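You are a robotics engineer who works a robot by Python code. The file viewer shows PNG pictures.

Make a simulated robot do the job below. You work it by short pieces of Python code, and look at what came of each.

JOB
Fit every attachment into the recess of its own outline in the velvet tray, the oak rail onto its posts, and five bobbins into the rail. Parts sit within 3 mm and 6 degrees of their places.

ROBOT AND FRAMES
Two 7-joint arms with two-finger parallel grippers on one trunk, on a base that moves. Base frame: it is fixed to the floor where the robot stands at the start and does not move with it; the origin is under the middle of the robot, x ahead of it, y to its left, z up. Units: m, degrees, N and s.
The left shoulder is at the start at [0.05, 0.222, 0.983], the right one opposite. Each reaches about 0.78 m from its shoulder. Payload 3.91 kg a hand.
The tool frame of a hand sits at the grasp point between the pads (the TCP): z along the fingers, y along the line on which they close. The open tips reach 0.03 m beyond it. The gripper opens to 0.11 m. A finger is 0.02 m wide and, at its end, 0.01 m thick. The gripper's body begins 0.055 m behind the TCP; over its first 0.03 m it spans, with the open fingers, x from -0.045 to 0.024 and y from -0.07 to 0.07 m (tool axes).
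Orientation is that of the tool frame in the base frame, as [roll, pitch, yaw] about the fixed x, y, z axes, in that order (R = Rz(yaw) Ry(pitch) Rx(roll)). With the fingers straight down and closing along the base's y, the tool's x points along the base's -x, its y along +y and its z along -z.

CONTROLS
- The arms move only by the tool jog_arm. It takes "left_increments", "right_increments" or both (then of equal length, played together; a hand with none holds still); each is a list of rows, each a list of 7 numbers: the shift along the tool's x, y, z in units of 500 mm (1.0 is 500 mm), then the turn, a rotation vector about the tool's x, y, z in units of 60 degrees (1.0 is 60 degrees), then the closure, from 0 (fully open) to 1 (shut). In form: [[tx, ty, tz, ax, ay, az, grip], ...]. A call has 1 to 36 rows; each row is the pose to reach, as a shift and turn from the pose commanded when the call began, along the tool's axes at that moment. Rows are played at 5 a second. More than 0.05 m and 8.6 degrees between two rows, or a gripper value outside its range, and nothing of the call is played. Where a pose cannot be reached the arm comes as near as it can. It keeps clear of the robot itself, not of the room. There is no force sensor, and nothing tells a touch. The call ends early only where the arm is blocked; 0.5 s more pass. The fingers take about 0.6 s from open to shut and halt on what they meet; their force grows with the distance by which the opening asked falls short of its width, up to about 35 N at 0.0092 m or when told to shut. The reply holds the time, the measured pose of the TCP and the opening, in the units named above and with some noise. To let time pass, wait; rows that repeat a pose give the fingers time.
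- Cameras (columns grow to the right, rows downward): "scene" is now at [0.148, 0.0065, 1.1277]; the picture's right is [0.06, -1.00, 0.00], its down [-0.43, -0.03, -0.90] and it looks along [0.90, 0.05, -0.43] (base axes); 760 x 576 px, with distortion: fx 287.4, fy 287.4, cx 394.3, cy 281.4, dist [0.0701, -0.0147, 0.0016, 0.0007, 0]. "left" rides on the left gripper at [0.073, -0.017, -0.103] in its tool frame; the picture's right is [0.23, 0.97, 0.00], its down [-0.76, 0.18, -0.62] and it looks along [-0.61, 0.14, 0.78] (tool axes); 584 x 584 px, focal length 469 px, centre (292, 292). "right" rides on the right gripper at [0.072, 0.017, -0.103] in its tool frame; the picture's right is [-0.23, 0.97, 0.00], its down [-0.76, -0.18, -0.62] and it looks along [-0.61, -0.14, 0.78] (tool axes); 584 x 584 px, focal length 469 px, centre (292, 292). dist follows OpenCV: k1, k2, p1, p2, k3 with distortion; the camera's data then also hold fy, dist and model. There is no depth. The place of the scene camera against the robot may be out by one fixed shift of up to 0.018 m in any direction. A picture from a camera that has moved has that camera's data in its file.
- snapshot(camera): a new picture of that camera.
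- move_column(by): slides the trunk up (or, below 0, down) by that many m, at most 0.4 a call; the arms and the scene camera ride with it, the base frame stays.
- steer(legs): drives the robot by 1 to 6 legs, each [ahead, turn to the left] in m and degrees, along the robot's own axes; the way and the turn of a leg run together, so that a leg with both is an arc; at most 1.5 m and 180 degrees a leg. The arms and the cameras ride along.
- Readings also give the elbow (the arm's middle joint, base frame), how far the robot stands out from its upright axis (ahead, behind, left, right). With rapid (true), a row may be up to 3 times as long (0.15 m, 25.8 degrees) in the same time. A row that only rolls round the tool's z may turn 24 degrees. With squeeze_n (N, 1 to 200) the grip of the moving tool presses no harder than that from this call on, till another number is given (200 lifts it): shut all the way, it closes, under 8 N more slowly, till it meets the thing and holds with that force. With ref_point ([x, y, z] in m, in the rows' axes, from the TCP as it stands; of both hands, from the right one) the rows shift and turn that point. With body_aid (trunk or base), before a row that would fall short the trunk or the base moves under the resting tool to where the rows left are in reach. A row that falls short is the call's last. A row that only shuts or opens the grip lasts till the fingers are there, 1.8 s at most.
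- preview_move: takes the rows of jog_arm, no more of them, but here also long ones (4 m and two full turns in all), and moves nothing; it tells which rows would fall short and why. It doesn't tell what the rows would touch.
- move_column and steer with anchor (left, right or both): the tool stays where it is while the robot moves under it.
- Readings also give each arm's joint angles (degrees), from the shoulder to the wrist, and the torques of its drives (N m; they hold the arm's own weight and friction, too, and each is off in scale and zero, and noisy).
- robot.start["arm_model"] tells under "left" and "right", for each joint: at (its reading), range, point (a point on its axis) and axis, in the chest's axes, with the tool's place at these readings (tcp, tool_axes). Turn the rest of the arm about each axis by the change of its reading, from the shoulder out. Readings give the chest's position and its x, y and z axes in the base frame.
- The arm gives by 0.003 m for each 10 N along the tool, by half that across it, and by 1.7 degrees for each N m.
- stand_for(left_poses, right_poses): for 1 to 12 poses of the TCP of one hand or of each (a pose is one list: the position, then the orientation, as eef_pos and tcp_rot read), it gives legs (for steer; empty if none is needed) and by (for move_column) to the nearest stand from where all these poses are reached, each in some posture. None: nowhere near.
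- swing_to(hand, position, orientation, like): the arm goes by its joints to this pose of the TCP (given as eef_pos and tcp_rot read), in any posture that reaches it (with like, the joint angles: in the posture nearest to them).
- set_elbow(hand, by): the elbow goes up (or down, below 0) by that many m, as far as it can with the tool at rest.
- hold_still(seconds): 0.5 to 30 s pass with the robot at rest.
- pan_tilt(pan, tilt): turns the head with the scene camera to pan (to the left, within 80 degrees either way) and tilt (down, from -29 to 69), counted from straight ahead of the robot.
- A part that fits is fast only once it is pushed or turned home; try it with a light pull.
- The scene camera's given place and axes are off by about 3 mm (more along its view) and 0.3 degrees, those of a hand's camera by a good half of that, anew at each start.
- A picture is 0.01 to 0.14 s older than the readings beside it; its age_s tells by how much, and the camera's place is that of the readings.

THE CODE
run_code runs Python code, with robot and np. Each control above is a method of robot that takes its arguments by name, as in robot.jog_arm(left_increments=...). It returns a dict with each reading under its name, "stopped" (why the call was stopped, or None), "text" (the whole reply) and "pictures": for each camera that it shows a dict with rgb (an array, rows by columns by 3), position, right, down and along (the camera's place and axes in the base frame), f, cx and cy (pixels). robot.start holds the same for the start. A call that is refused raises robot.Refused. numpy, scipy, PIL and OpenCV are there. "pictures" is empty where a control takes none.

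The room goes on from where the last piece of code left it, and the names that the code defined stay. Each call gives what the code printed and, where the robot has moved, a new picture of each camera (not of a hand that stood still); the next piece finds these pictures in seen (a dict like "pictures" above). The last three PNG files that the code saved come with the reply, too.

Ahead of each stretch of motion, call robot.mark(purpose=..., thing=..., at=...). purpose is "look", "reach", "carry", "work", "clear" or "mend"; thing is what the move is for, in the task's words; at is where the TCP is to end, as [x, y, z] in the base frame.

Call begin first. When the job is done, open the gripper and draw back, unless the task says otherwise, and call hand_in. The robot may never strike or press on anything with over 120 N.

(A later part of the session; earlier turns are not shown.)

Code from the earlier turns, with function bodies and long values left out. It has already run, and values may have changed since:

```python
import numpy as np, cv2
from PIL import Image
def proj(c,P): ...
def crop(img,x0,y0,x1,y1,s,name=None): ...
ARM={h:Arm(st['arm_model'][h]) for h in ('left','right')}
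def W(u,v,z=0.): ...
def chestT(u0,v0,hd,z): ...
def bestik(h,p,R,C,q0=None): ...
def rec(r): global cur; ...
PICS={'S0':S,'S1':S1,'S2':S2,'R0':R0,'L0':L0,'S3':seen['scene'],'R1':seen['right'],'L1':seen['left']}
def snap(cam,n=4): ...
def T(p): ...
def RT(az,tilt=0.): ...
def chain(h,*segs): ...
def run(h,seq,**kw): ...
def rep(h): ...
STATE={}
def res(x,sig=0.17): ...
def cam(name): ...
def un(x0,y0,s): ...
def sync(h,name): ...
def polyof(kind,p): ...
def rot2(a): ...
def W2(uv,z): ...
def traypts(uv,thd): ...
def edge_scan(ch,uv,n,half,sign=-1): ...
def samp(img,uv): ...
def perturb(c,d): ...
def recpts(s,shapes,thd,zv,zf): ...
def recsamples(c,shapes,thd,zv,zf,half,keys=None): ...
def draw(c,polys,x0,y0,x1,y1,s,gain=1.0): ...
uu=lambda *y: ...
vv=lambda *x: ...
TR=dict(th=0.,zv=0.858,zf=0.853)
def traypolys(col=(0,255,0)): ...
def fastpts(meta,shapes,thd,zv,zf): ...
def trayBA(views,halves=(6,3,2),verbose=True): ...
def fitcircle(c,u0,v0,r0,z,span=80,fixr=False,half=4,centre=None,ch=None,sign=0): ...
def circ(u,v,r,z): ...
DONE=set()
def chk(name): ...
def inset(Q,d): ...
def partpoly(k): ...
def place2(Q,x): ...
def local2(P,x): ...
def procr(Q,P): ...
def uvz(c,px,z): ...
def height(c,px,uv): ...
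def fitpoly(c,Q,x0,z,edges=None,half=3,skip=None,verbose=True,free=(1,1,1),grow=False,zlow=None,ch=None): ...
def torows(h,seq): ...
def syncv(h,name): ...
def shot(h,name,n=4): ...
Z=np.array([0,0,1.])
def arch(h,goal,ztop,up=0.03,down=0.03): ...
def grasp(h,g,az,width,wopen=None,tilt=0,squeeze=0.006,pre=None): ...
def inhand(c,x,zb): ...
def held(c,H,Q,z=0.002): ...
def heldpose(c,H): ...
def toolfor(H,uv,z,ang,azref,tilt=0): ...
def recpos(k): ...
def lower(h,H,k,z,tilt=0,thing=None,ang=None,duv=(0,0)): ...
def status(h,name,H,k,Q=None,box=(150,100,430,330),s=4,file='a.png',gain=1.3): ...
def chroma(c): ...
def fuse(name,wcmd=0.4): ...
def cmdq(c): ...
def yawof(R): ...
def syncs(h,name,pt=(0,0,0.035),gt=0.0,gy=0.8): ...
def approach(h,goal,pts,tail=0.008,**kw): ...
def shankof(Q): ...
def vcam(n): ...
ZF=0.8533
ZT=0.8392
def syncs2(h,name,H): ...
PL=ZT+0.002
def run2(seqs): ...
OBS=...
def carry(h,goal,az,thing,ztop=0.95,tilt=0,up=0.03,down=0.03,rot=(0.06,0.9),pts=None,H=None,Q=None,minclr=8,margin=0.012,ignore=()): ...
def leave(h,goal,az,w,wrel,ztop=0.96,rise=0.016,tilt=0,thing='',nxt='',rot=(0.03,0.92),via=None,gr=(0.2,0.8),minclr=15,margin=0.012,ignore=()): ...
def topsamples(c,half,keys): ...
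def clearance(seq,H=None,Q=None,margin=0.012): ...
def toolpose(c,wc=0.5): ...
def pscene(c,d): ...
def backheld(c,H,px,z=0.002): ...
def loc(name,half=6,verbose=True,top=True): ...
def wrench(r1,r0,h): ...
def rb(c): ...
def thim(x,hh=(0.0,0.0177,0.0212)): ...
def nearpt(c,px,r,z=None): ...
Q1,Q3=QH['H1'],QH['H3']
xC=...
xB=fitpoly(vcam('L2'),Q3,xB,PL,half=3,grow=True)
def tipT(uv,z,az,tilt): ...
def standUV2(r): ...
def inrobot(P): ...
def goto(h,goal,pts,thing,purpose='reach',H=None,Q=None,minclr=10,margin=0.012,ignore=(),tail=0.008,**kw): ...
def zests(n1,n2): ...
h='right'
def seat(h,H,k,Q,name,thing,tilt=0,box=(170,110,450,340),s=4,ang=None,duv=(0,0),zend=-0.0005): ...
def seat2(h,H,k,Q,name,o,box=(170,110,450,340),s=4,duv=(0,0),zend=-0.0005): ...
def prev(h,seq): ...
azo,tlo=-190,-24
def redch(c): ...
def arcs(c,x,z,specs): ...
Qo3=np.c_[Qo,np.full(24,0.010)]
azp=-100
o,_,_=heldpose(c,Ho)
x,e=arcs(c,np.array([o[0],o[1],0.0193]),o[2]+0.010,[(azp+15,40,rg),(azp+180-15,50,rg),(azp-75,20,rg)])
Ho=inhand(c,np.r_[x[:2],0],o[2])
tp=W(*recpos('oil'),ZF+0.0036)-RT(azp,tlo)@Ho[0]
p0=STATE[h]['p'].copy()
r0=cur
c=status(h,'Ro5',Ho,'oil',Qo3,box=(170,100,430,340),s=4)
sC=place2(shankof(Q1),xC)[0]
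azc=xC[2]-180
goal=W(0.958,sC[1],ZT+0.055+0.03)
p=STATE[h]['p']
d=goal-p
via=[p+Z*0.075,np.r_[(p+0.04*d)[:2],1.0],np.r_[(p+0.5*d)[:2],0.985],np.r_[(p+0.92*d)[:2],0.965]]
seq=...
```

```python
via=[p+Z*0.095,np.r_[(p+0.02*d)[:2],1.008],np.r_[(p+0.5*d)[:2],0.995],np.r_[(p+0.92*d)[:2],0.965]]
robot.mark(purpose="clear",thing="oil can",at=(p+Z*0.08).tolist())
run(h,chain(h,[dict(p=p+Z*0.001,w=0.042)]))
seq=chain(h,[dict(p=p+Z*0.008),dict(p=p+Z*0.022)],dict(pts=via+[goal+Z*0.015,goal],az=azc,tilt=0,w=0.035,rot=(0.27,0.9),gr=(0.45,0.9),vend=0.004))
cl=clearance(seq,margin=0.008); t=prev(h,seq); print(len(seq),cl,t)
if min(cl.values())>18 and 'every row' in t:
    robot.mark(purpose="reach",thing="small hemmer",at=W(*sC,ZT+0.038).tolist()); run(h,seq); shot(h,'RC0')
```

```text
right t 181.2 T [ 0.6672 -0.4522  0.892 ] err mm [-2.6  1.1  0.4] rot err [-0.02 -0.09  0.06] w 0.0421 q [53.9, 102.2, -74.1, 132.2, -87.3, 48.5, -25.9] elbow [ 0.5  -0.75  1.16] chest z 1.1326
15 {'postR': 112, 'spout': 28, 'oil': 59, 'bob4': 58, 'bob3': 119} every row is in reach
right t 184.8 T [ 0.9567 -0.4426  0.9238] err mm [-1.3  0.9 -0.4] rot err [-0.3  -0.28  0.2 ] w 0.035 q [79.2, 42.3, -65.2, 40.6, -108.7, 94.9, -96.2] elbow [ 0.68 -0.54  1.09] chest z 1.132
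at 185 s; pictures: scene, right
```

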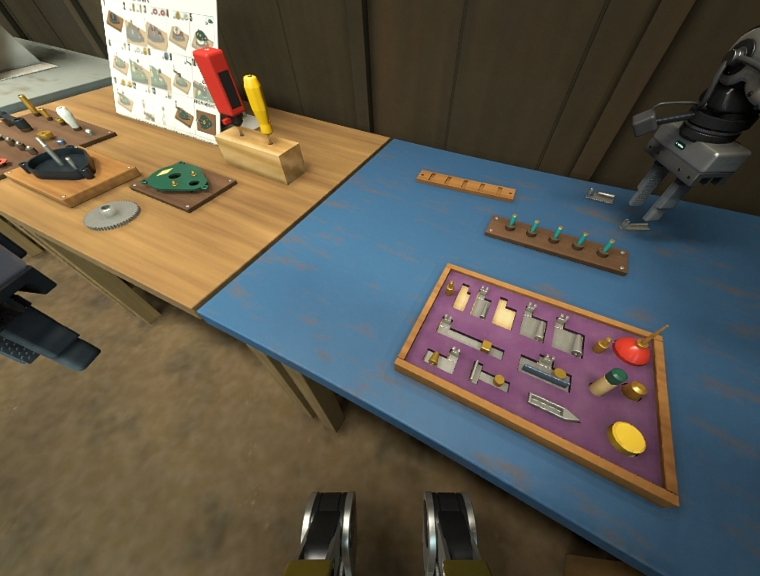

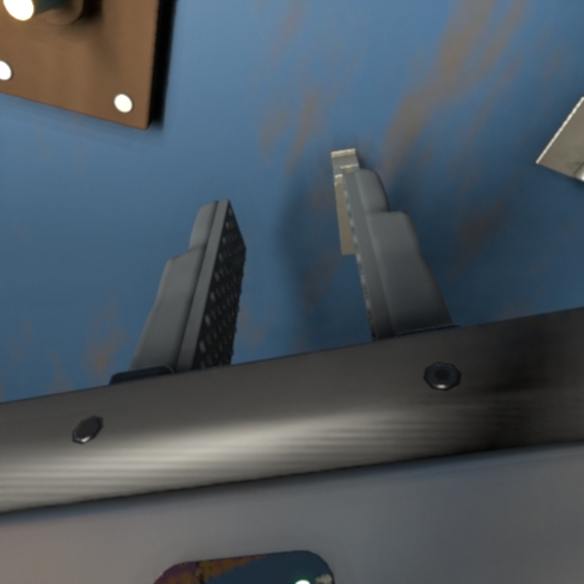

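```python
sc=snap('scene',8); PICS['S5']=sc
ims=[crop(PICS['Rw1']['rgb'],0,155,140,295,6),crop(PICS['Rw2']['rgb'],0,180,140,320,6)]
Image.fromarray(np.hstack(ims)).save('a.png')
c=cam('L2'); uv=proj(c,W2([(0.983,0.0),(0.983,-0.24)],ZT+0.008)); print(uv)
x0,y0=(uv.min(0)-35).astype(int).clip(0); x1,y1=(uv.max(0)+35).astype(int); print(x0,y0,x1,y1)
Image.fromarray(crop(c['rgb'],x0,y0,x1,y1,5)).save('b.png')
Image.fromarray(crop(sc['rgb'],405,160,645,290,6)).save('c.png')
```

```text
[[372.22980401 318.65733237]
 [205.85963681 290.79678389]]
170 255 407 353
at 185 s; pictures: a.png, b.png, c.png
```

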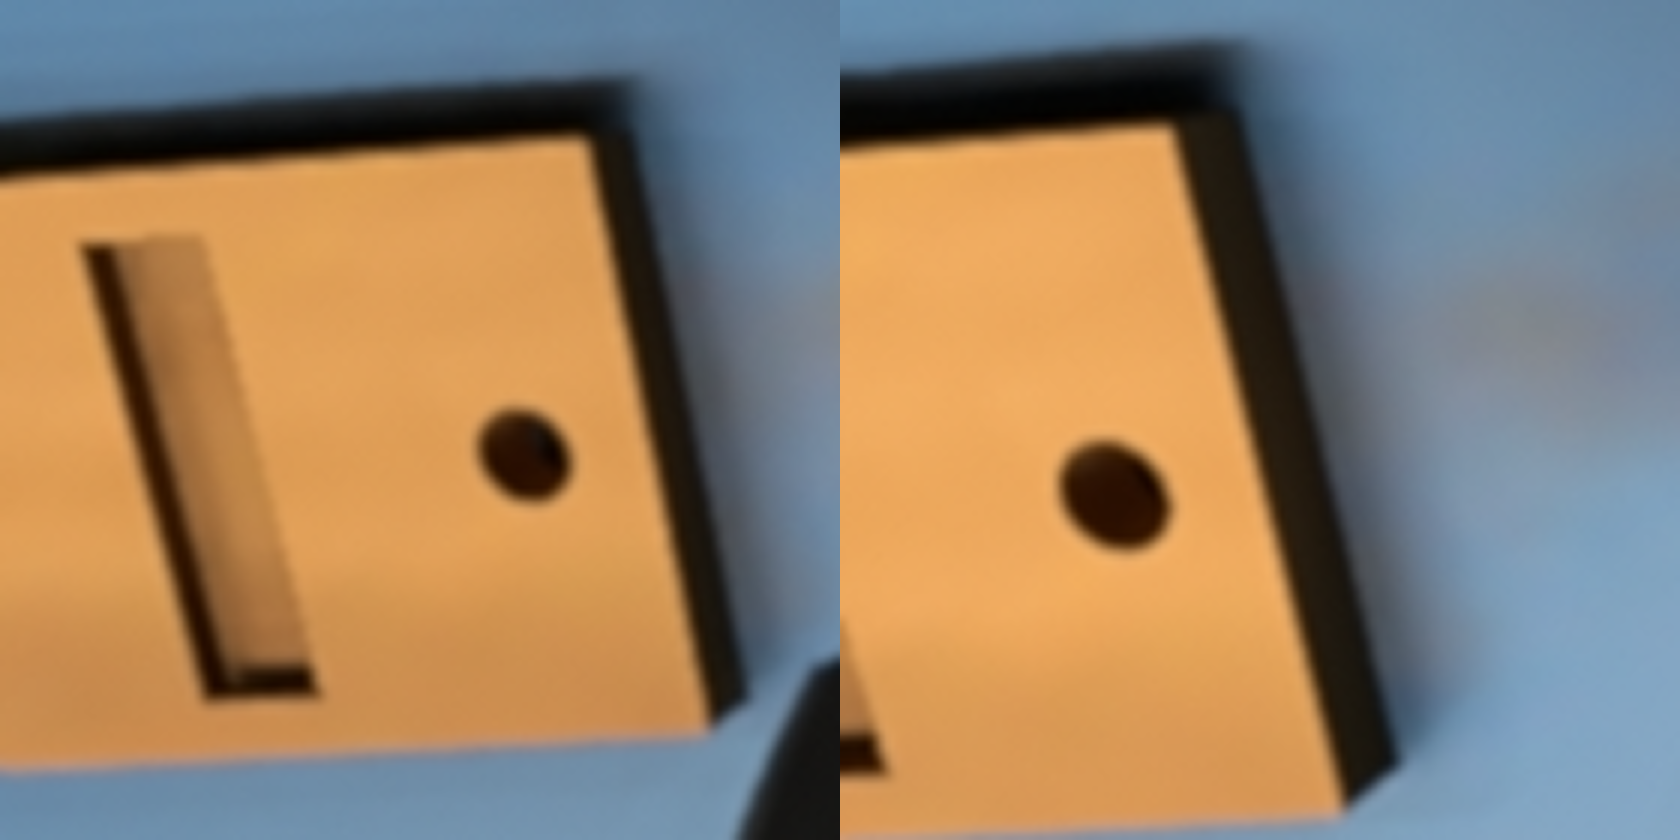

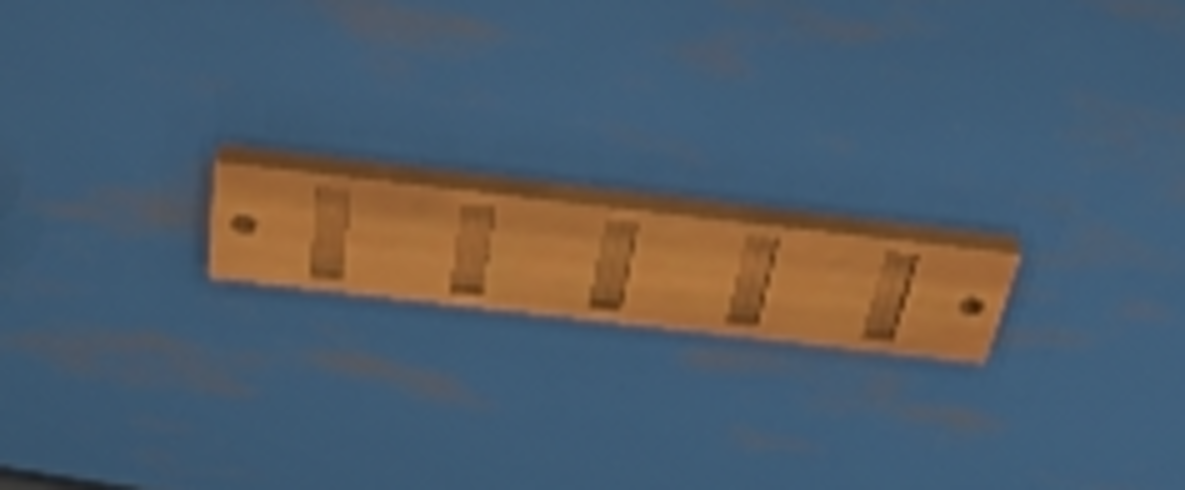

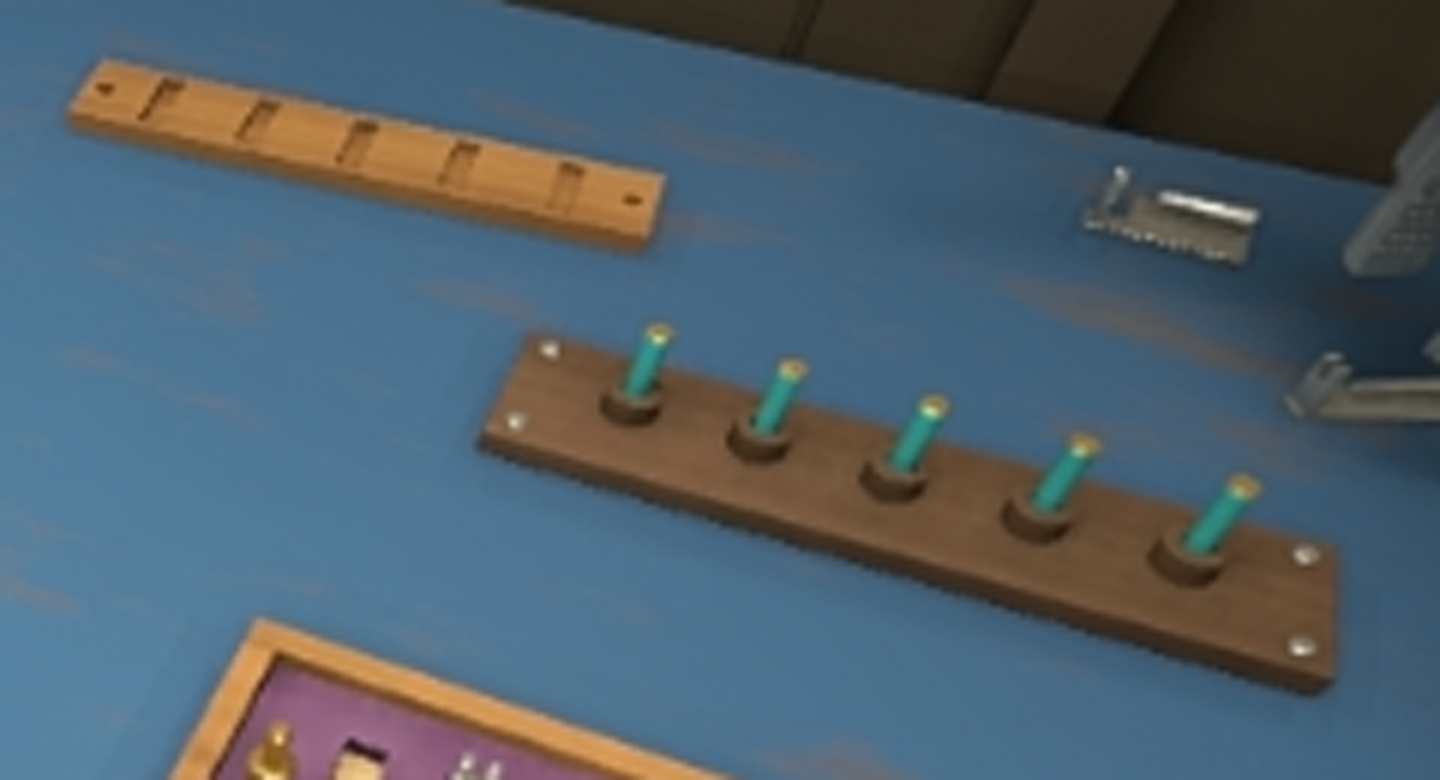

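```python
c1=cam('Rw1'); c2=cam('Rw2'); u1=un(0,155,6); u2=lambda x,y:un(0,180,6)(x-840,y)
b1=uvz(c1,[u1(628,132),u1(747,697)],ZT); b2=uvz(c2,[u2(1238,112),u2(1398,765)],ZT); print(b1,b2)
print([height(c1,u1(*px),b) for px,b in zip([(588,135),(710,733)],b1)],[height(c2,u2(*px),b) for px,b in zip([(1173,122),(1346,815)],b2)])
zt=ZT+0.008
for zt in (ZT+0.007,ZT+0.008):
    print('top',uvz(c1,[u1(588,135),u1(710,733)],zt).round(4).tolist(),uvz(c2,[u2(1173,122),u2(1346,815)],zt).round(4).tolist())
    hh=uvz(c1,[u1(524,456)],zt)[0]; print('hole',fitcircle(c1,*hh,0.003,zt,span=179,ch=c1['rgb'][...,0].astype(np.float32),sign=1),fitcircle(c2,*hh,0.003,zt,span=179,ch=c2['rgb'][...,0].astype(np.float32),sign=1))
sl=uvz(c1,[u1(80,243),u1(203,236),u1(321,696),u1(205,701)],zt); print(sl, np.linalg.norm(sl-np.roll(sl,1,0),axis=1))
print('depth',height(c1,u1(228,668),sl[3]),height(c1,u1(110,243),sl[0]))
cL=cam('L2'); uL=un(170,255,5)
print(uvz(cL,[uL(243,224),uL(971,305)],zt), uvz(cL,[uL(330,233),uL(472,250),uL(614,266),uL(754,282),uL(891,297)],zt), uvz(cL,[uL(217,162),uL(208,276),uL(1019,255),uL(984,364)],zt))
```

```text
[[ 1.0161344  -0.22773876]
 [ 0.97484995 -0.23104488]] [[ 1.01579572 -0.22775023]
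 [ 0.97419944 -0.2308771 ]]
[(np.float64(0.8449187272980314), np.float64(0.4145602203594533)), (np.float64(0.8465672905456688), np.float64(0.530825934216474))] [(np.float64(0.8458817811578974), np.float64(0.46004485541313284)), (np.float64(0.8466420306653651), np.float64(0.4407954116721444))]
top [[1.0167, -0.2283], [0.9743, -0.2312]] [[1.0163, -0.2278], [0.9737, -0.2309]]
hole (array([ 0.99458154, -0.22037414,  0.00321869]), 0.03790593538977673) (array([ 0.99408304, -0.21993301,  0.00329795]), 0.03747070757196777)
top [[1.0168, -0.2288], [0.9746, -0.2317]] [[1.0164, -0.2284], [0.9741, -0.2315]]
hole (array([ 0.99481094, -0.22091231,  0.00320114]), 0.043715110478275476) (array([ 0.99437852, -0.22058401,  0.00327438]), 0.03718315539660311)
[[ 1.00930541 -0.19140092]
 [ 1.00985443 -0.20038356]
 [ 0.97682043 -0.20280562]
 [ 0.97625326 -0.19388646]] [0.03314548 0.00899941 0.03312268 0.00893718]
depth (np.float64(0.8429859894908673), np.float64(1.365892366202266)) (np.float64(0.8441631764420516), np.float64(0.4459841110666889))
[[ 0.99468543 -0.22158778]
 [ 0.97997271 -0.01371545]] [[ 0.99272477 -0.19740012]
 [ 0.99033679 -0.15744035]
 [ 0.98755556 -0.11708121]
 [ 0.98486492 -0.07681981]
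 [ 0.98196126 -0.03704777]] [[ 0.97426248 -0.2311561 ]
 [ 1.01596543 -0.22901341]
 [ 0.95904591 -0.00630389]
 [ 1.00126206 -0.0028448 ]]
at 185 s; pictures: none, as the robot has not moved
```

```python
import time
sB=place2(shankof(Q3),xB)[0]
def chk(label,C,p,az,tl,q0=None):
    q,e,el=bestik('right',p,RT(az,tl),C,q0); print(f'{label:14s} az {az:6.0f} tl {tl:4.0f}',q.astype(int).tolist(),e,T(el).round(2))
for th in (57,61):
    C=chestT(0.2495,-0.301,th,1.132); print('== th',th)
    chk('hemC',C,tipT(sC,ZT+0.008,azc,0),azc,0)
    chk('H1',C,tipT((0.682,-0.2203),ZF+0.008,-180,0),-180,0)
    for tl in (6,10,14): chk('hemB',C,tipT(sB,ZT+0.009,-4,tl),-4,tl)
    chk('H3',C,tipT((0.682,-0.2815),ZF+0.009,-90,10),-90,10)
    chk('rail pick',C,tipT((0.9874,-0.117),ZT+0.0015,-86,0),-86,0)
    for z in (1.132,1.19,1.23):
        C=chestT(0.2495,-0.301,th,z); print(' -- z',z)
        chk('rail place',C,tipT((0.657,-0.304),0.878,-90,0),-90,0)
        chk('rail hover',C,tipT((0.657,-0.304),0.90,-90,0),-90,0)
```

```text
== th 57
hemC           az    -61 tl    0 [20, 95, -43, 61, -74, 73, -96] 0.0 [ 0.72 -0.54  1.15]
H1             az   -180 tl    0 [62, 84, -73, 132, -99, 84, 105] 0.0 [ 0.74 -0.51  1.11]
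hemB           az     -4 tl    6 [76, 65, -82, 19, -89, 77, -165] 0.0 [ 0.76 -0.4   1.1 ]
hemB           az     -4 tl   10 [72, 73, -80, 36, -92, 73, -155] 0.0 [ 0.75 -0.45  1.1 ]
hemB           az     -4 tl   14 [68, 77, -76, 46, -95, 69, -149] 0.0 [ 0.74 -0.47  1.1 ]
H3             az    -90 tl   10 [34, 90, -47, 134, -97, 91, 12] 0.0 [ 0.72 -0.53  1.13]
rail pick      az    -86 tl    0 [81, 34, -84, 8, -92, 83, -63] 2.8 [ 0.73 -0.24  1.1 ]
 -- z 1.132
rail place     az    -90 tl    0 [19, 115, -41, 144, -91, 59, 8] 5.8 [ 0.68 -0.55  1.24]
rail hover     az    -90 tl    0 [27, 115, -42, 144, -85, 65, 5] 7.5 [ 0.67 -0.56  1.24]
 -- z 1.19
rail place     az    -90 tl    0 [23, 104, -55, 142, -108, 61, 15] 0.0 [ 0.7  -0.55  1.24]
rail hover     az    -90 tl    0 [18, 109, -47, 144, -103, 59, 14] 0.0 [ 0.7  -0.54  1.27]
 -- z 1.23
rail place     az    -90 tl    0 [10, 98, -51, 138, -117, 58, 19] 0.0 [ 0.71 -0.53  1.26]
rail hover     az    -90 tl    0 [19, 101, -55, 141, -112, 59, 17] 0.0 [ 0.71 -0.54  1.27]
== th 61
hemC           az    -61 tl    0 [19, 102, -56, 62, -60, 65, -100] 0.0 [ 0.73 -0.52  1.18]
H1             az   -180 tl    0 [9, 94, -24, 135, -97, 77, 105] 0.0 [ 0.74 -0.5   1.15]
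hemB           az     -4 tl    6 [72, 74, -79, 27, -88, 77, -162] 0.0 [ 0.76 -0.42  1.1 ]
hemB           az     -4 tl   10 [65, 80, -74, 40, -91, 72, -155] 0.0 [ 0.75 -0.45  1.11]
hemB           az     -4 tl   14 [56, 84, -66, 49, -93, 68, -149] 0.0 [ 0.75 -0.47  1.11]
H3             az    -90 tl   10 [11, 105, -32, 137, -92, 75, 13] 0.0 [ 0.73 -0.51  1.2 ]
rail pick      az    -86 tl    0 [81, 48, -88, 26, -88, 82, -55] 0.0 [ 0.75 -0.28  1.1 ]
 -- z 1.132
rail place     az    -90 tl    0 [28, 119, -54, 144, -89, 57, 4] 12.8 [ 0.68 -0.54  1.25]
rail hover     az    -90 tl    0 [34, 121, -52, 144, -83, 62, 1] 14.5 [ 0.67 -0.55  1.26]
 -- z 1.19
rail place     az    -90 tl    0 [22, 111, -61, 144, -110, 53, 17] 0.3 [ 0.7  -0.52  1.28]
rail hover     az    -90 tl    0 [21, 115, -56, 144, -102, 52, 12] 6.4 [ 0.69 -0.52  1.3 ]
 -- z 1.23
rail place     az    -90 tl    0 [15, 105, -61, 140, -119, 51, 22] 0.0 [ 0.73 -0.52  1.29]
rail hover     az    -90 tl    0 [19, 108, -61, 142, -114, 52, 19] 0.0 [ 0.72 -0.51  1.31]
at 185 s; pictures: none, as the robot has not moved
```

```python
print(np.degrees(ARM['right'].rng).round())
for th,z in ((59,1.132),(59,1.23),(40,1.132),(27,1.132)):
    C=chestT(0.2495,-0.301,th,z); print('== th',th,z)
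    for az,s in ((-180,-1),(0,1)):
        for v0,v1 in ((-0.256,-0.224),(-0.424,-0.384)):
            chk('bob pick',C,tipT((0.897,v0),0.872,az,s*50),az,s*50)
            chk('bob place',C,tipT((0.657,v1),0.886,az,-s*40),az,-s*40)
```

```text
[[ -66.  170.]
 [ -23.  147.]
 [-147.  147.]
 [   2.  144.]
 [-164.  164.]
 [-115.  115.]
 [-172.  172.]]
== th 59 1.132
bob pick       az   -180 tl  -50 [8, 94, -37, 124, 25, -77, -67] 0.0 [ 0.73 -0.52  1.14]
bob place      az   -180 tl   40 [49, 87, -63, 109, -57, 86, 75] 0.0 [ 0.74 -0.5   1.12]
bob pick       az   -180 tl  -50 [21, 122, -81, 128, 2, -47, -39] 0.0 [ 0.67 -0.55  1.27]
bob place      az   -180 tl   40 [23, 120, -66, 117, -43, 72, 39] 0.0 [ 0.67 -0.55  1.26]
bob pick       az      0 tl   50 [10, 94, -39, 124, 25, -77, 113] 0.0 [ 0.73 -0.52  1.14]
bob place      az      0 tl  -40 [49, 87, -63, 109, -57, 86, -105] 0.0 [ 0.74 -0.5   1.12]
bob pick       az      0 tl   50 [27, 122, -84, 128, 4, -47, 137] 0.0 [ 0.66 -0.56  1.26]
bob place      az      0 tl  -40 [26, 119, -67, 117, -44, 73, -140] 0.0 [ 0.67 -0.55  1.25]
== th 59 1.23
bob pick       az   -180 tl  -50 [16, 81, -55, 112, 11, -74, -63] 0.0 [ 0.73 -0.5   1.17]
bob place      az   -180 tl   40 [42, 80, -70, 101, -63, 76, 67] 0.0 [ 0.74 -0.48  1.18]
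bob pick       az   -180 tl  -50 [1, 104, -73, 116, -9, -55, -26] 0.0 [ 0.72 -0.51  1.29]
bob place      az   -180 tl   40 [6, 106, -61, 108, -46, 60, 35] 0.0 [ 0.71 -0.52  1.3 ]
bob pick       az      0 tl   50 [17, 81, -56, 112, 11, -74, 118] 0.0 [ 0.73 -0.5   1.17]
bob place      az      0 tl  -40 [42, 80, -70, 101, -63, 76, -113] 0.0 [ 0.74 -0.48  1.18]
bob pick       az      0 tl   50 [5, 104, -76, 116, -9, -55, 153] 0.0 [ 0.71 -0.52  1.28]
bob place      az      0 tl  -40 [9, 106, -64, 108, -47, 61, -144] 0.0 [ 0.71 -0.52  1.29]
== th 40 1.132
bob pick       az   -180 tl  -50 [44, 57, -56, 110, 16, -87, -94] 0.0 [ 0.68 -0.54  1.01]
bob place      az   -180 tl   40 [84, 55, -97, 93, -55, 89, 74] 0.0 [ 0.72 -0.49  1.11]
bob pick       az   -180 tl  -50 [-9, 100, -23, 122, 21, -58, -72] 0.0 [ 0.64 -0.64  1.17]
bob place      az   -180 tl   40 [69, 83, -82, 107, -61, 97, 63] 0.0 [ 0.66 -0.63  1.11]
bob pick       az      0 tl   50 [61, 61, -77, 110, 22, -84, 95] 0.0 [ 0.7  -0.54  1.06]
bob place      az      0 tl  -40 [84, 55, -97, 93, -55, 89, -106] 0.0 [ 0.72 -0.49  1.11]
bob pick       az      0 tl   50 [17, 95, -46, 122, 21, -60, 101] 0.0 [ 0.63 -0.66  1.15]
bob place      az      0 tl  -40 [69, 83, -82, 107, -61, 97, -117] 0.0 [ 0.66 -0.63  1.11]
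== th 27 1.132
bob pick       az   -180 tl  -50 [67, 41, -81, 97, 22, -82, -91] 0.0 [ 0.67 -0.54  1.04]
bob place      az   -180 tl   40 [88, 32, -103, 77, -51, 91, 68] 0.0 [ 0.69 -0.48  1.12]
bob pick       az   -180 tl  -50 [32, 66, -45, 113, 20, -70, -106] 0.0 [ 0.59 -0.68  1.03]
bob place      az   -180 tl   40 [89, 60, -103, 96, -57, 96, 60] 0.0 [ 0.65 -0.63  1.12]
bob pick       az      0 tl   50 [66, 41, -80, 97, 21, -82, 88] 0.0 [ 0.67 -0.54  1.04]
bob place      az      0 tl  -40 [88, 32, -102, 77, -51, 91, -112] 0.0 [ 0.69 -0.48  1.12]
bob pick       az      0 tl   50 [47, 70, -63, 113, 22, -68, 81] 0.0 [ 0.6  -0.68  1.06]
bob place      az      0 tl  -40 [88, 60, -102, 96, -57, 96, -119] 0.0 [ 0.65 -0.63  1.12]
at 185 s; pictures: none, as the robot has not moved
```

```python
print({k:v for k,v in cur.items() if k not in('pictures','text')})
robot.mark(purpose="reach",thing="small hemmer",at=W(*sC,ZT+0.038).tolist())
r=rec(robot.steer(legs=[[0,33.7]],anchor='right')); print(r['stopped'],r['text'][:1500]); rep(h)
robot.mark(purpose="look",thing="tray",at=STATE[h]['p'].tolist())
r=rec(robot.pan_tilt(pan=-55,tilt=42)); print(r['stopped'])
```

```text
{'stopped': None, 'time': 184.8, 'left_eef_pos': [0.3258, 0.1178, 1.0009], 'left_tcp_rot': [-179.8, -0.3, -153.6], 'left_width': 0.0396, 'left_joint angles': [114.3, 87.4, -98.0, 143.7, -75.9, 98.7, -131.5], 'left_joint torques': [4.6, -1.95, 4.42, -1.16, 0.08, 0.03, 0.07], 'left_elbow': [0.0549, 0.2062, 1.1419], 'right_eef_pos': [1.009, -0.3051, 0.9238], 'right_tcp_rot': [179.9, 0.4, 127.1], 'right_width': 0.035, 'right_joint angles': [79.2, 42.3, -65.2, 40.6, -108.7, 94.9, -96.2], 'right_joint torques': [19.71, 2.04, 5.44, 2.17, -0.03, -0.07, 0.1], 'right_elbow': [0.7496, -0.4378, 1.0934], "right joints allow a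 turn about the tool's z of": [270.0, -70.0], 'trunk travel left (down, up)': [-0.373, 0.11], 'robot x, y, heading': [0.2877, -0.2651, 35.3], 'stands out': [0.622, 0.293, 0.58, 0.496], 'chest position': [0.2876, -0.2635, 1.132], 'chest axes': [[0.8168, 0.577, 0.0], [-0.577, 0.8168, 0.0], [0.0, 0.0, 1.0]], 'head pan, tilt': [0.0, 50.1]}
None time: 190.3
left_eef_pos: [0.1072, 0.0737, 1.002]
left_tcp_rot: [-179.7, -0.1, -119.8]
left_width: 0.0396
left_joint angles: [113.6, 87.8, -97.0, 143.8, -75.8, 98.8, -131.6]
left_joint torques: [4.4, -2.33, 4.4, -1.24, 0.11, -0.04, 0.11]
left_elbow: [-0.1685, -0.0039, 1.141]
right_eef_pos: [1.0094, -0.3045, 0.9236]
right_tcp_rot: [179.7, 0.0, 127.2]
right_width: 0.035
right_joint angles: [53.9, 106.9, -72.5, 72.6, -75.0, 76.3, -92.7]
right_joint torques: [2.69, 7.02, 7.7, -0.92, -0.02, -0.11, 0.1]
right_elbow: [0.7658, -0.4502, 1.1777]
trunk travel left (down, up): [-0.373, 0.109]
robot x, y, heading: [0.2883, -0.2642, 69.3]
stands out: [0.299, 0.293, 0.58, 0.738]
chest position: [0.2875, -0.2636, 1.132]
chest axes: [[0.3591, 0.9333, 0.0001], [-0.9333, 0.3591, -0.0001], [-0.0001, -0.0001, 1.0]]
head pan, tilt: [0.0, 50.1]
right t 190.3 T [ 0.9572 -0.442   0.9236] err mm [-0.8  1.4 -0.6] rot err [ 0.15 -0.26  0.3 ] w 0.035 q [53.9, 106.9, -72.5, 72.6, -75.0, 76.3, -92.7] elbow [ 0.7  -0.55  1.18] chest z 1.132
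None
at 192 s; pictures: scene, left
```

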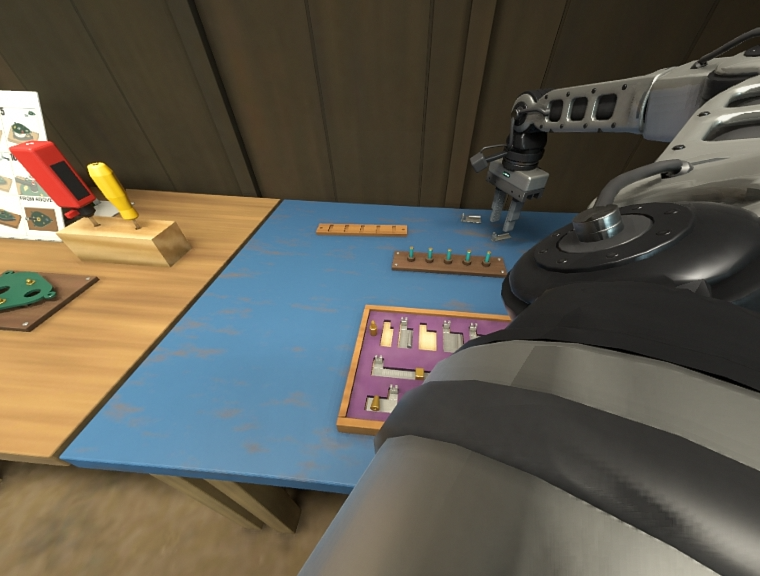

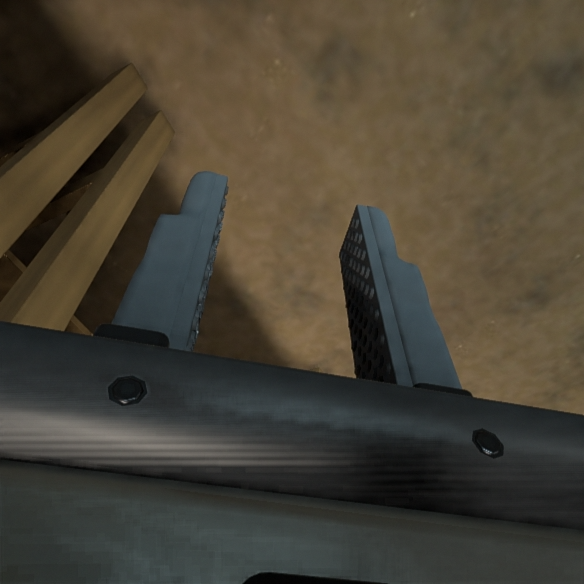

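```python
goal=W(*sC,ZT+0.064)
seq=chain(h,dict(pts=[STATE[h]['p']+W(0.018,0,-0.003),goal+Z*0.008,goal],az=azc,w=0.034,v=0.015,vend=0.003,vstart=0.006))
t=prev(h,seq); print(len(seq),t)
robot.mark(purpose="reach",thing="small hemmer",at=W(*sC,ZT+0.038).tolist()); run(h,seq)
shot(h,'RC1'); fuse('RC1',0.5); c=cam('RC1')
Image.fromarray(draw(c,[(W2(place2(Q1,xC),PL),(255,0,0))],200,110,400,340,4,1.2)).save('a.png')
```

```text
4 every row is in reach
right t 193.2 T [ 0.979  -0.442   0.9029] err mm [-0.9  1.5 -0.3] rot err [ 0.15 -0.26  0.3 ] w 0.035 q [52.9, 101.2, -72.9, 63.9, -74.9, 75.4, -96.5] elbow [ 0.71 -0.53  1.16] chest z 1.132
at 193 s; pictures: scene, right, a.png
```

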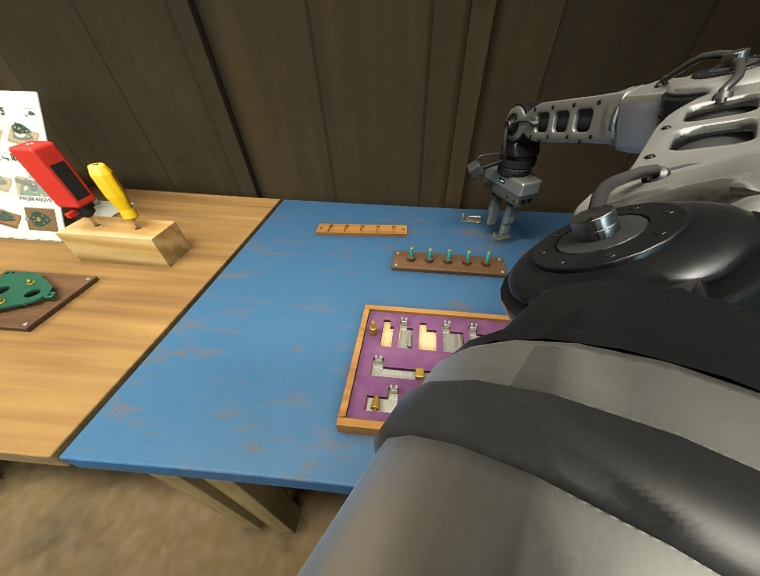

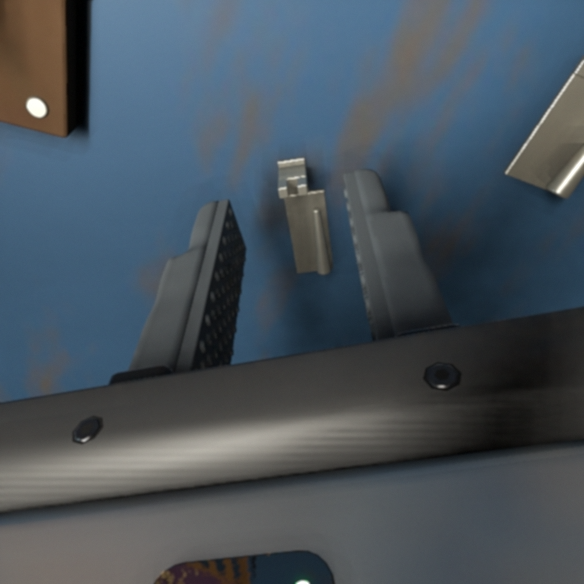

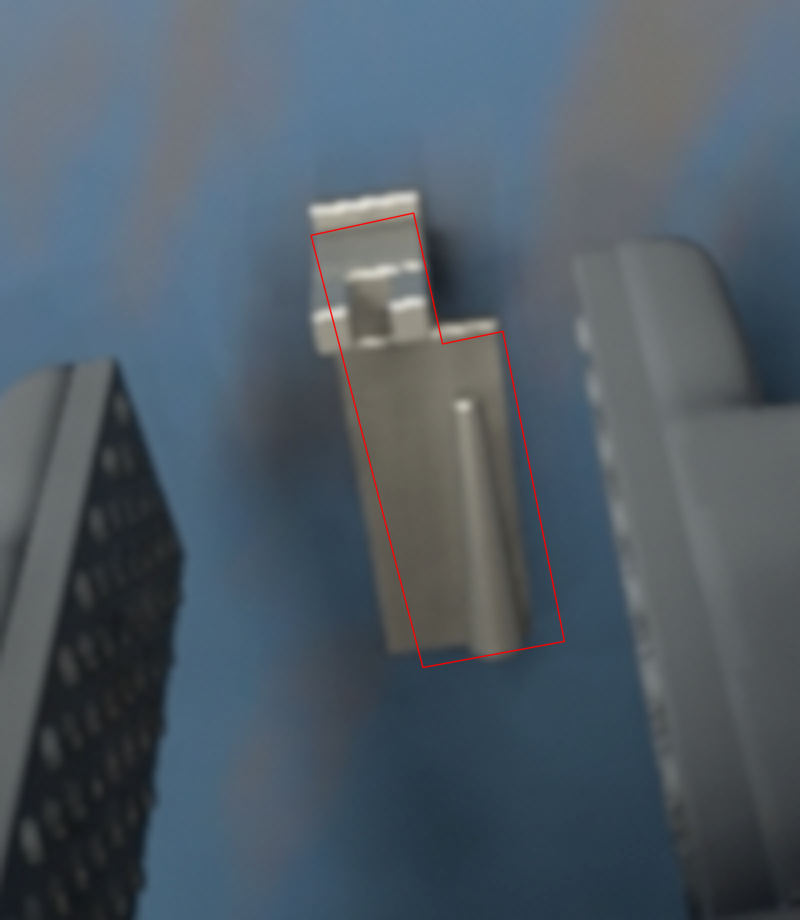

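```python
u=un(200,110,4)
P=uvz(c,[u(311,211),u(417,196),u(430,333),u(498,324),u(533,640),u(388,654)],PL)
x0,res=procr(Q1,P); print(x0,res)
xC1=fitpoly(c,Q1,x0,PL,edges=[0,2,(3,0,0.75),(4,0.5,1),(5,0,0.68)],half=3,grow=True,zlow=ZT+0.0005)
print(xC1,place2(shankof(Q1),xC1))
sh=place2(shankof(Q1)+np.array([(-.0018,-.0048),(.0018,-.0048),(.0018,.0048),(-.0018,.0048)]),xC1)
Image.fromarray(draw(c,[(W2(place2(Q1,xC1),PL),(255,0,0)),(W2(sh,0.858),(0,255,0))],250,140,360,290,7,1.2)).save('a.png')
```

```text
[  0.99046397  -0.45672617 114.47607842] [0.1083952  0.12842878 0.46934182 0.26156806 0.25685928 0.2806435 ]
fit [ 9.9044e+02 -4.5669e+02  1.1474e+02  1.0000e-02] {0: (7, 0.05), 2: (3, 0.62), 3: (27, -0.01), 4: (6, 0.63), 5: (34, -0.04)}
[  0.99043716  -0.45668926 114.74088753] [[ 0.9792193  -0.44168738]]
at 193 s; pictures: a.png
```

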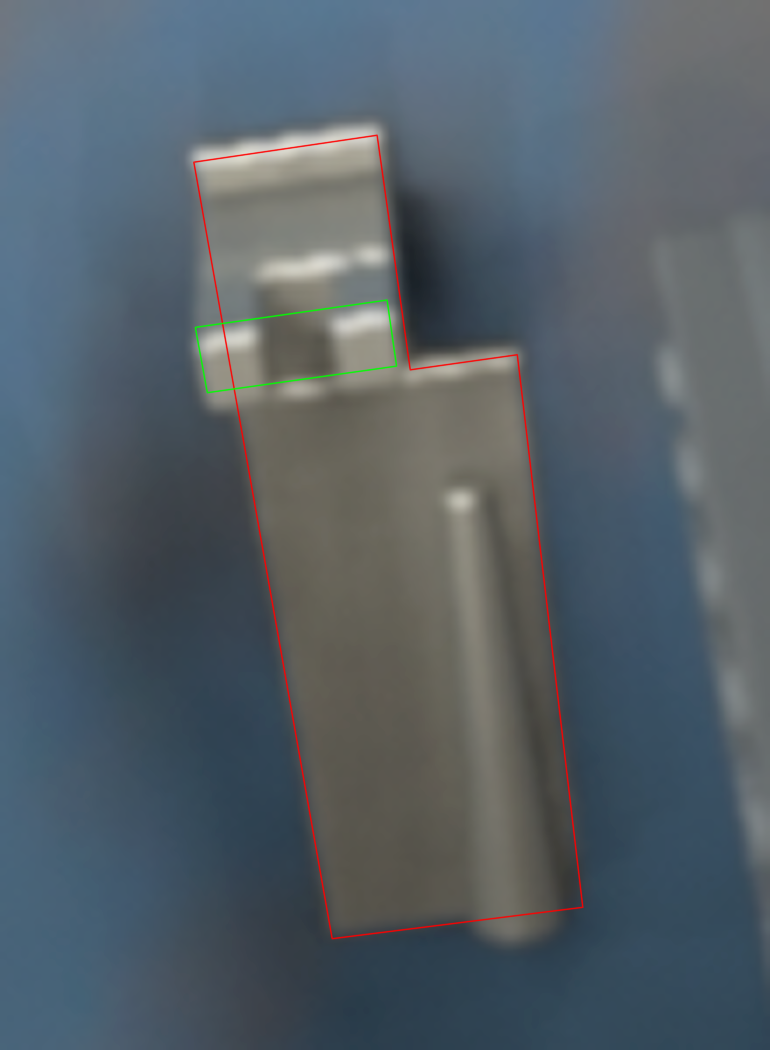

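```python
syncs(h,'RC1',gt=0.6)
azc=xC1[2]-180; g=W(*place2(shankof(Q1),xC1)[0],ZT+0.0385)
robot.mark(purpose="reach",thing="small hemmer",at=g.tolist())
grasp(h,g,azc,0.0096,wopen=0.019,squeeze=0.006)
shot(h,'RC2'); fuse('RC2',0.5); c=cam('RC2')
xC2=fitpoly(c,Q1,xC1,PL,edges=[0,(3,0,0.75),(4,0.5,1),(5,0,0.6)],half=3,grow=False,zlow=ZT+0.0005)
Image.fromarray(draw(c,[(W2(place2(Q1,xC2),PL),(255,0,0))],235,165,375,335,6,1.3)).save('a.png')
```

```text
sync [-0.3   0.77  0.24] [ 0.24 -0.25  0.38]
right t 194.7 T [ 0.9791 -0.4406  0.8776] err mm [-0.1  1.1 -0.1] rot err [ 0.08 -0.18 -0.04] w 0.0092 q [51.3, 99.5, -75.9, 62.8, -72.9, 71.3, -92.5] elbow [ 0.72 -0.53  1.15] chest z 1.132
fit [ 989.94 -456.47  114.64    0.  ] {0: (7, -0.01), 5: (23, 0.03)}
at 195 s; pictures: scene, right, a.png
```

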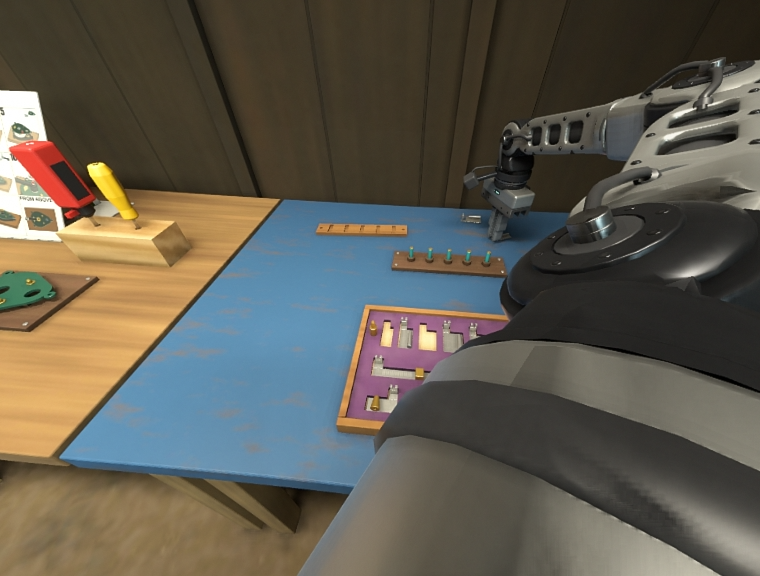

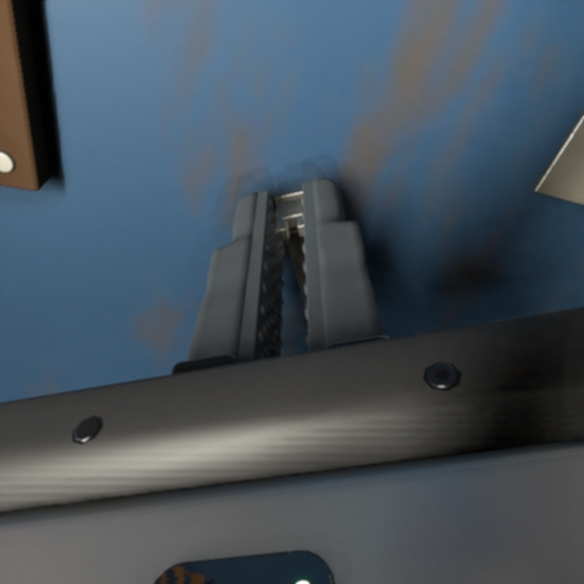

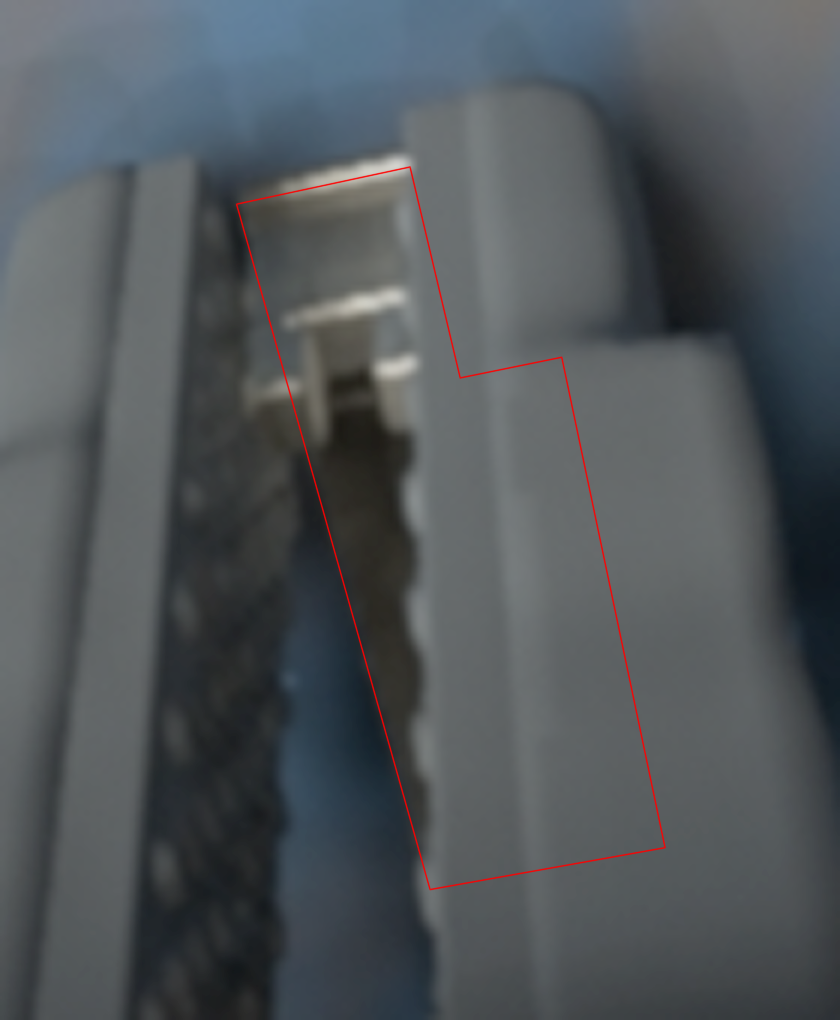

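```python
xC2c=xC2.copy(); xC2c[:2]-=0.00012*np.array([np.cos(np.radians(xC2[2])),np.sin(np.radians(xC2[2]))])
HC=inhand(c,xC2c,ZT); print(HC[0], HC[0]+HC[1]@np.r_[shankof(Q1),0])
tp,az=toolfor(HC,recpos('H1'),TR['zv']+0.0045,TR['th'],-180); print(T(tp),az)
p=STATE[h]['p']; d=tp-p; d[2]=0
pts=[p+Z*0.045,np.r_[(p+0.06*d)[:2],0.965],np.r_[(p+0.55*d)[:2],0.975],np.r_[(p+0.98*d)[:2],0.965],tp+Z*0.035,tp]
ok=carry(h,tp,az,'small hemmer',pts=pts,rot=(0.06,0.82),H=HC,Q=Q1,minclr=12,margin=0.002)
if ok:
    shot(h,'RC3'); c=status(h,'RC3',HC,'H1',Q1,box=(200,140,400,360),s=4)
```

```text
[-0.01867638  0.003256    0.03899241] [-0.00035368 -0.00063946  0.03896182]
[ 0.68169047 -0.22093646  0.9029961 ] -179.95178890862917
rows 24 clearance {'bob4': 40, 'bob2': 140, 'bob3': 42, 'bob1': 165, 'postL': 69}
right t 199.7 T [ 0.6801 -0.2215  0.9048] err mm [-1.6 -0.6  1.8] rot err [0.6  0.   0.15] w 0.0092 q [38.7, 93.9, -50.0, 135.5, -96.1, 79.4, 104.1] elbow [ 0.73 -0.5   1.15] chest z 1.133
loc RC3 40 117 med [0.14, 0.58, 0.23] d [ 1.1  -0.8   0.02] [ 0.03 -0.08 -0.15] bias [0.04 0.28 0.44] sd [0.18 0.14 0.27 0.12 0.13 0.08]
H1 off mm [-0.31 -1.24] z above floor 12.43 ang 0.02 tilt 0.98 cmd err [-0.4  -1.68  1.81]
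at 200 s; pictures: scene, right, a.png
```

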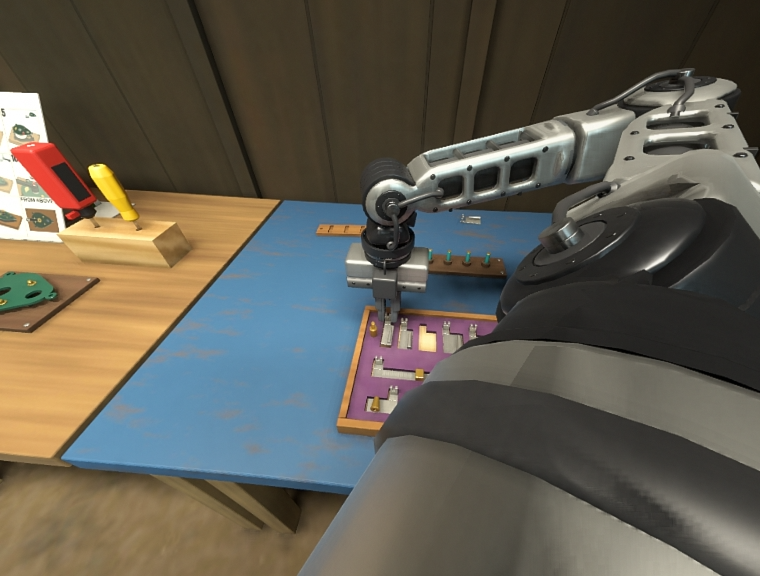

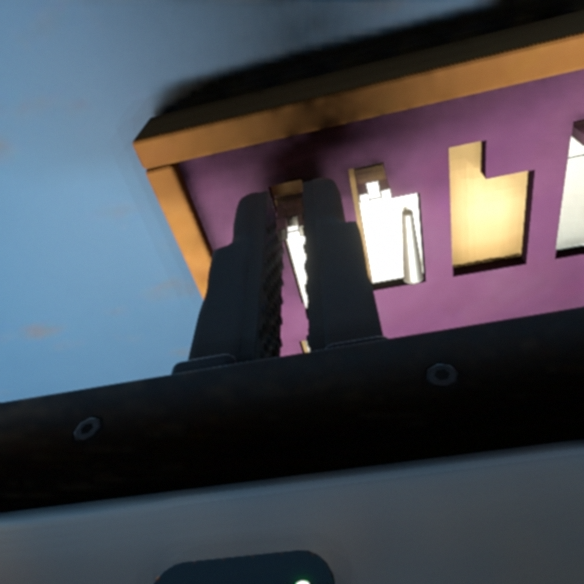

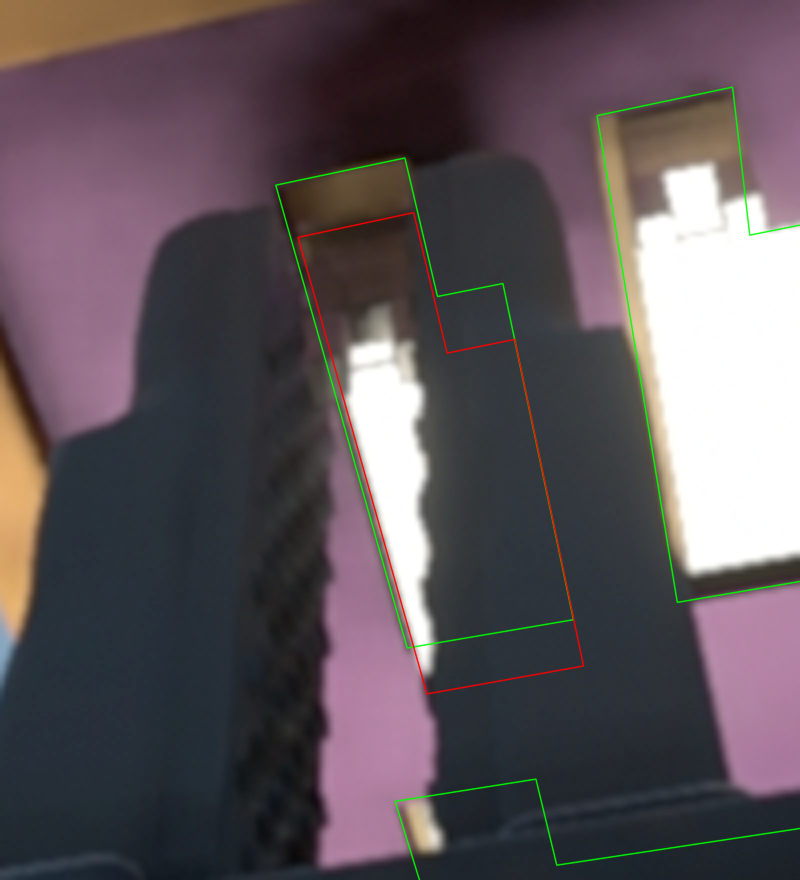

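```python
syncs(h,'RC3',pt=HC[0],gt=0.4,gy=0.5)
lower(h,HC,'H1',ZF+0.0082,thing='small hemmer')
shot(h,'RC4'); c=status(h,'RC4',HC,'H1',Q1,box=(240,160,380,330),s=6,gain=1.6)
```

```text
sync [-0.31 -1.24  1.73] [ 0.66 -0.13  0.02]
right t 200.5 T [ 0.6794 -0.2203  0.8995] err mm [-2.3  0.6 -1. ] rot err [ 0.1  -0.2   0.15] w 0.0092 q [38.4, 92.6, -50.1, 135.1, -97.1, 80.2, 104.6] elbow [ 0.73 -0.5   1.14] chest z 1.133
loc RC4 37 110 med [0.13, 0.49, 0.23] d [ 0.54 -0.26  0.32] [ 0.03 -0.01 -0.15] bias [0.02 0.24 0.45] sd [0.18 0.13 0.25 0.13 0.13 0.09]
H1 off mm [-0.78 -0.03] z above floor 7.47 ang -0.02 tilt 0.54 cmd err [-0.94 -0.15 -0.65]
at 200 s; pictures: scene, right, a.png
```

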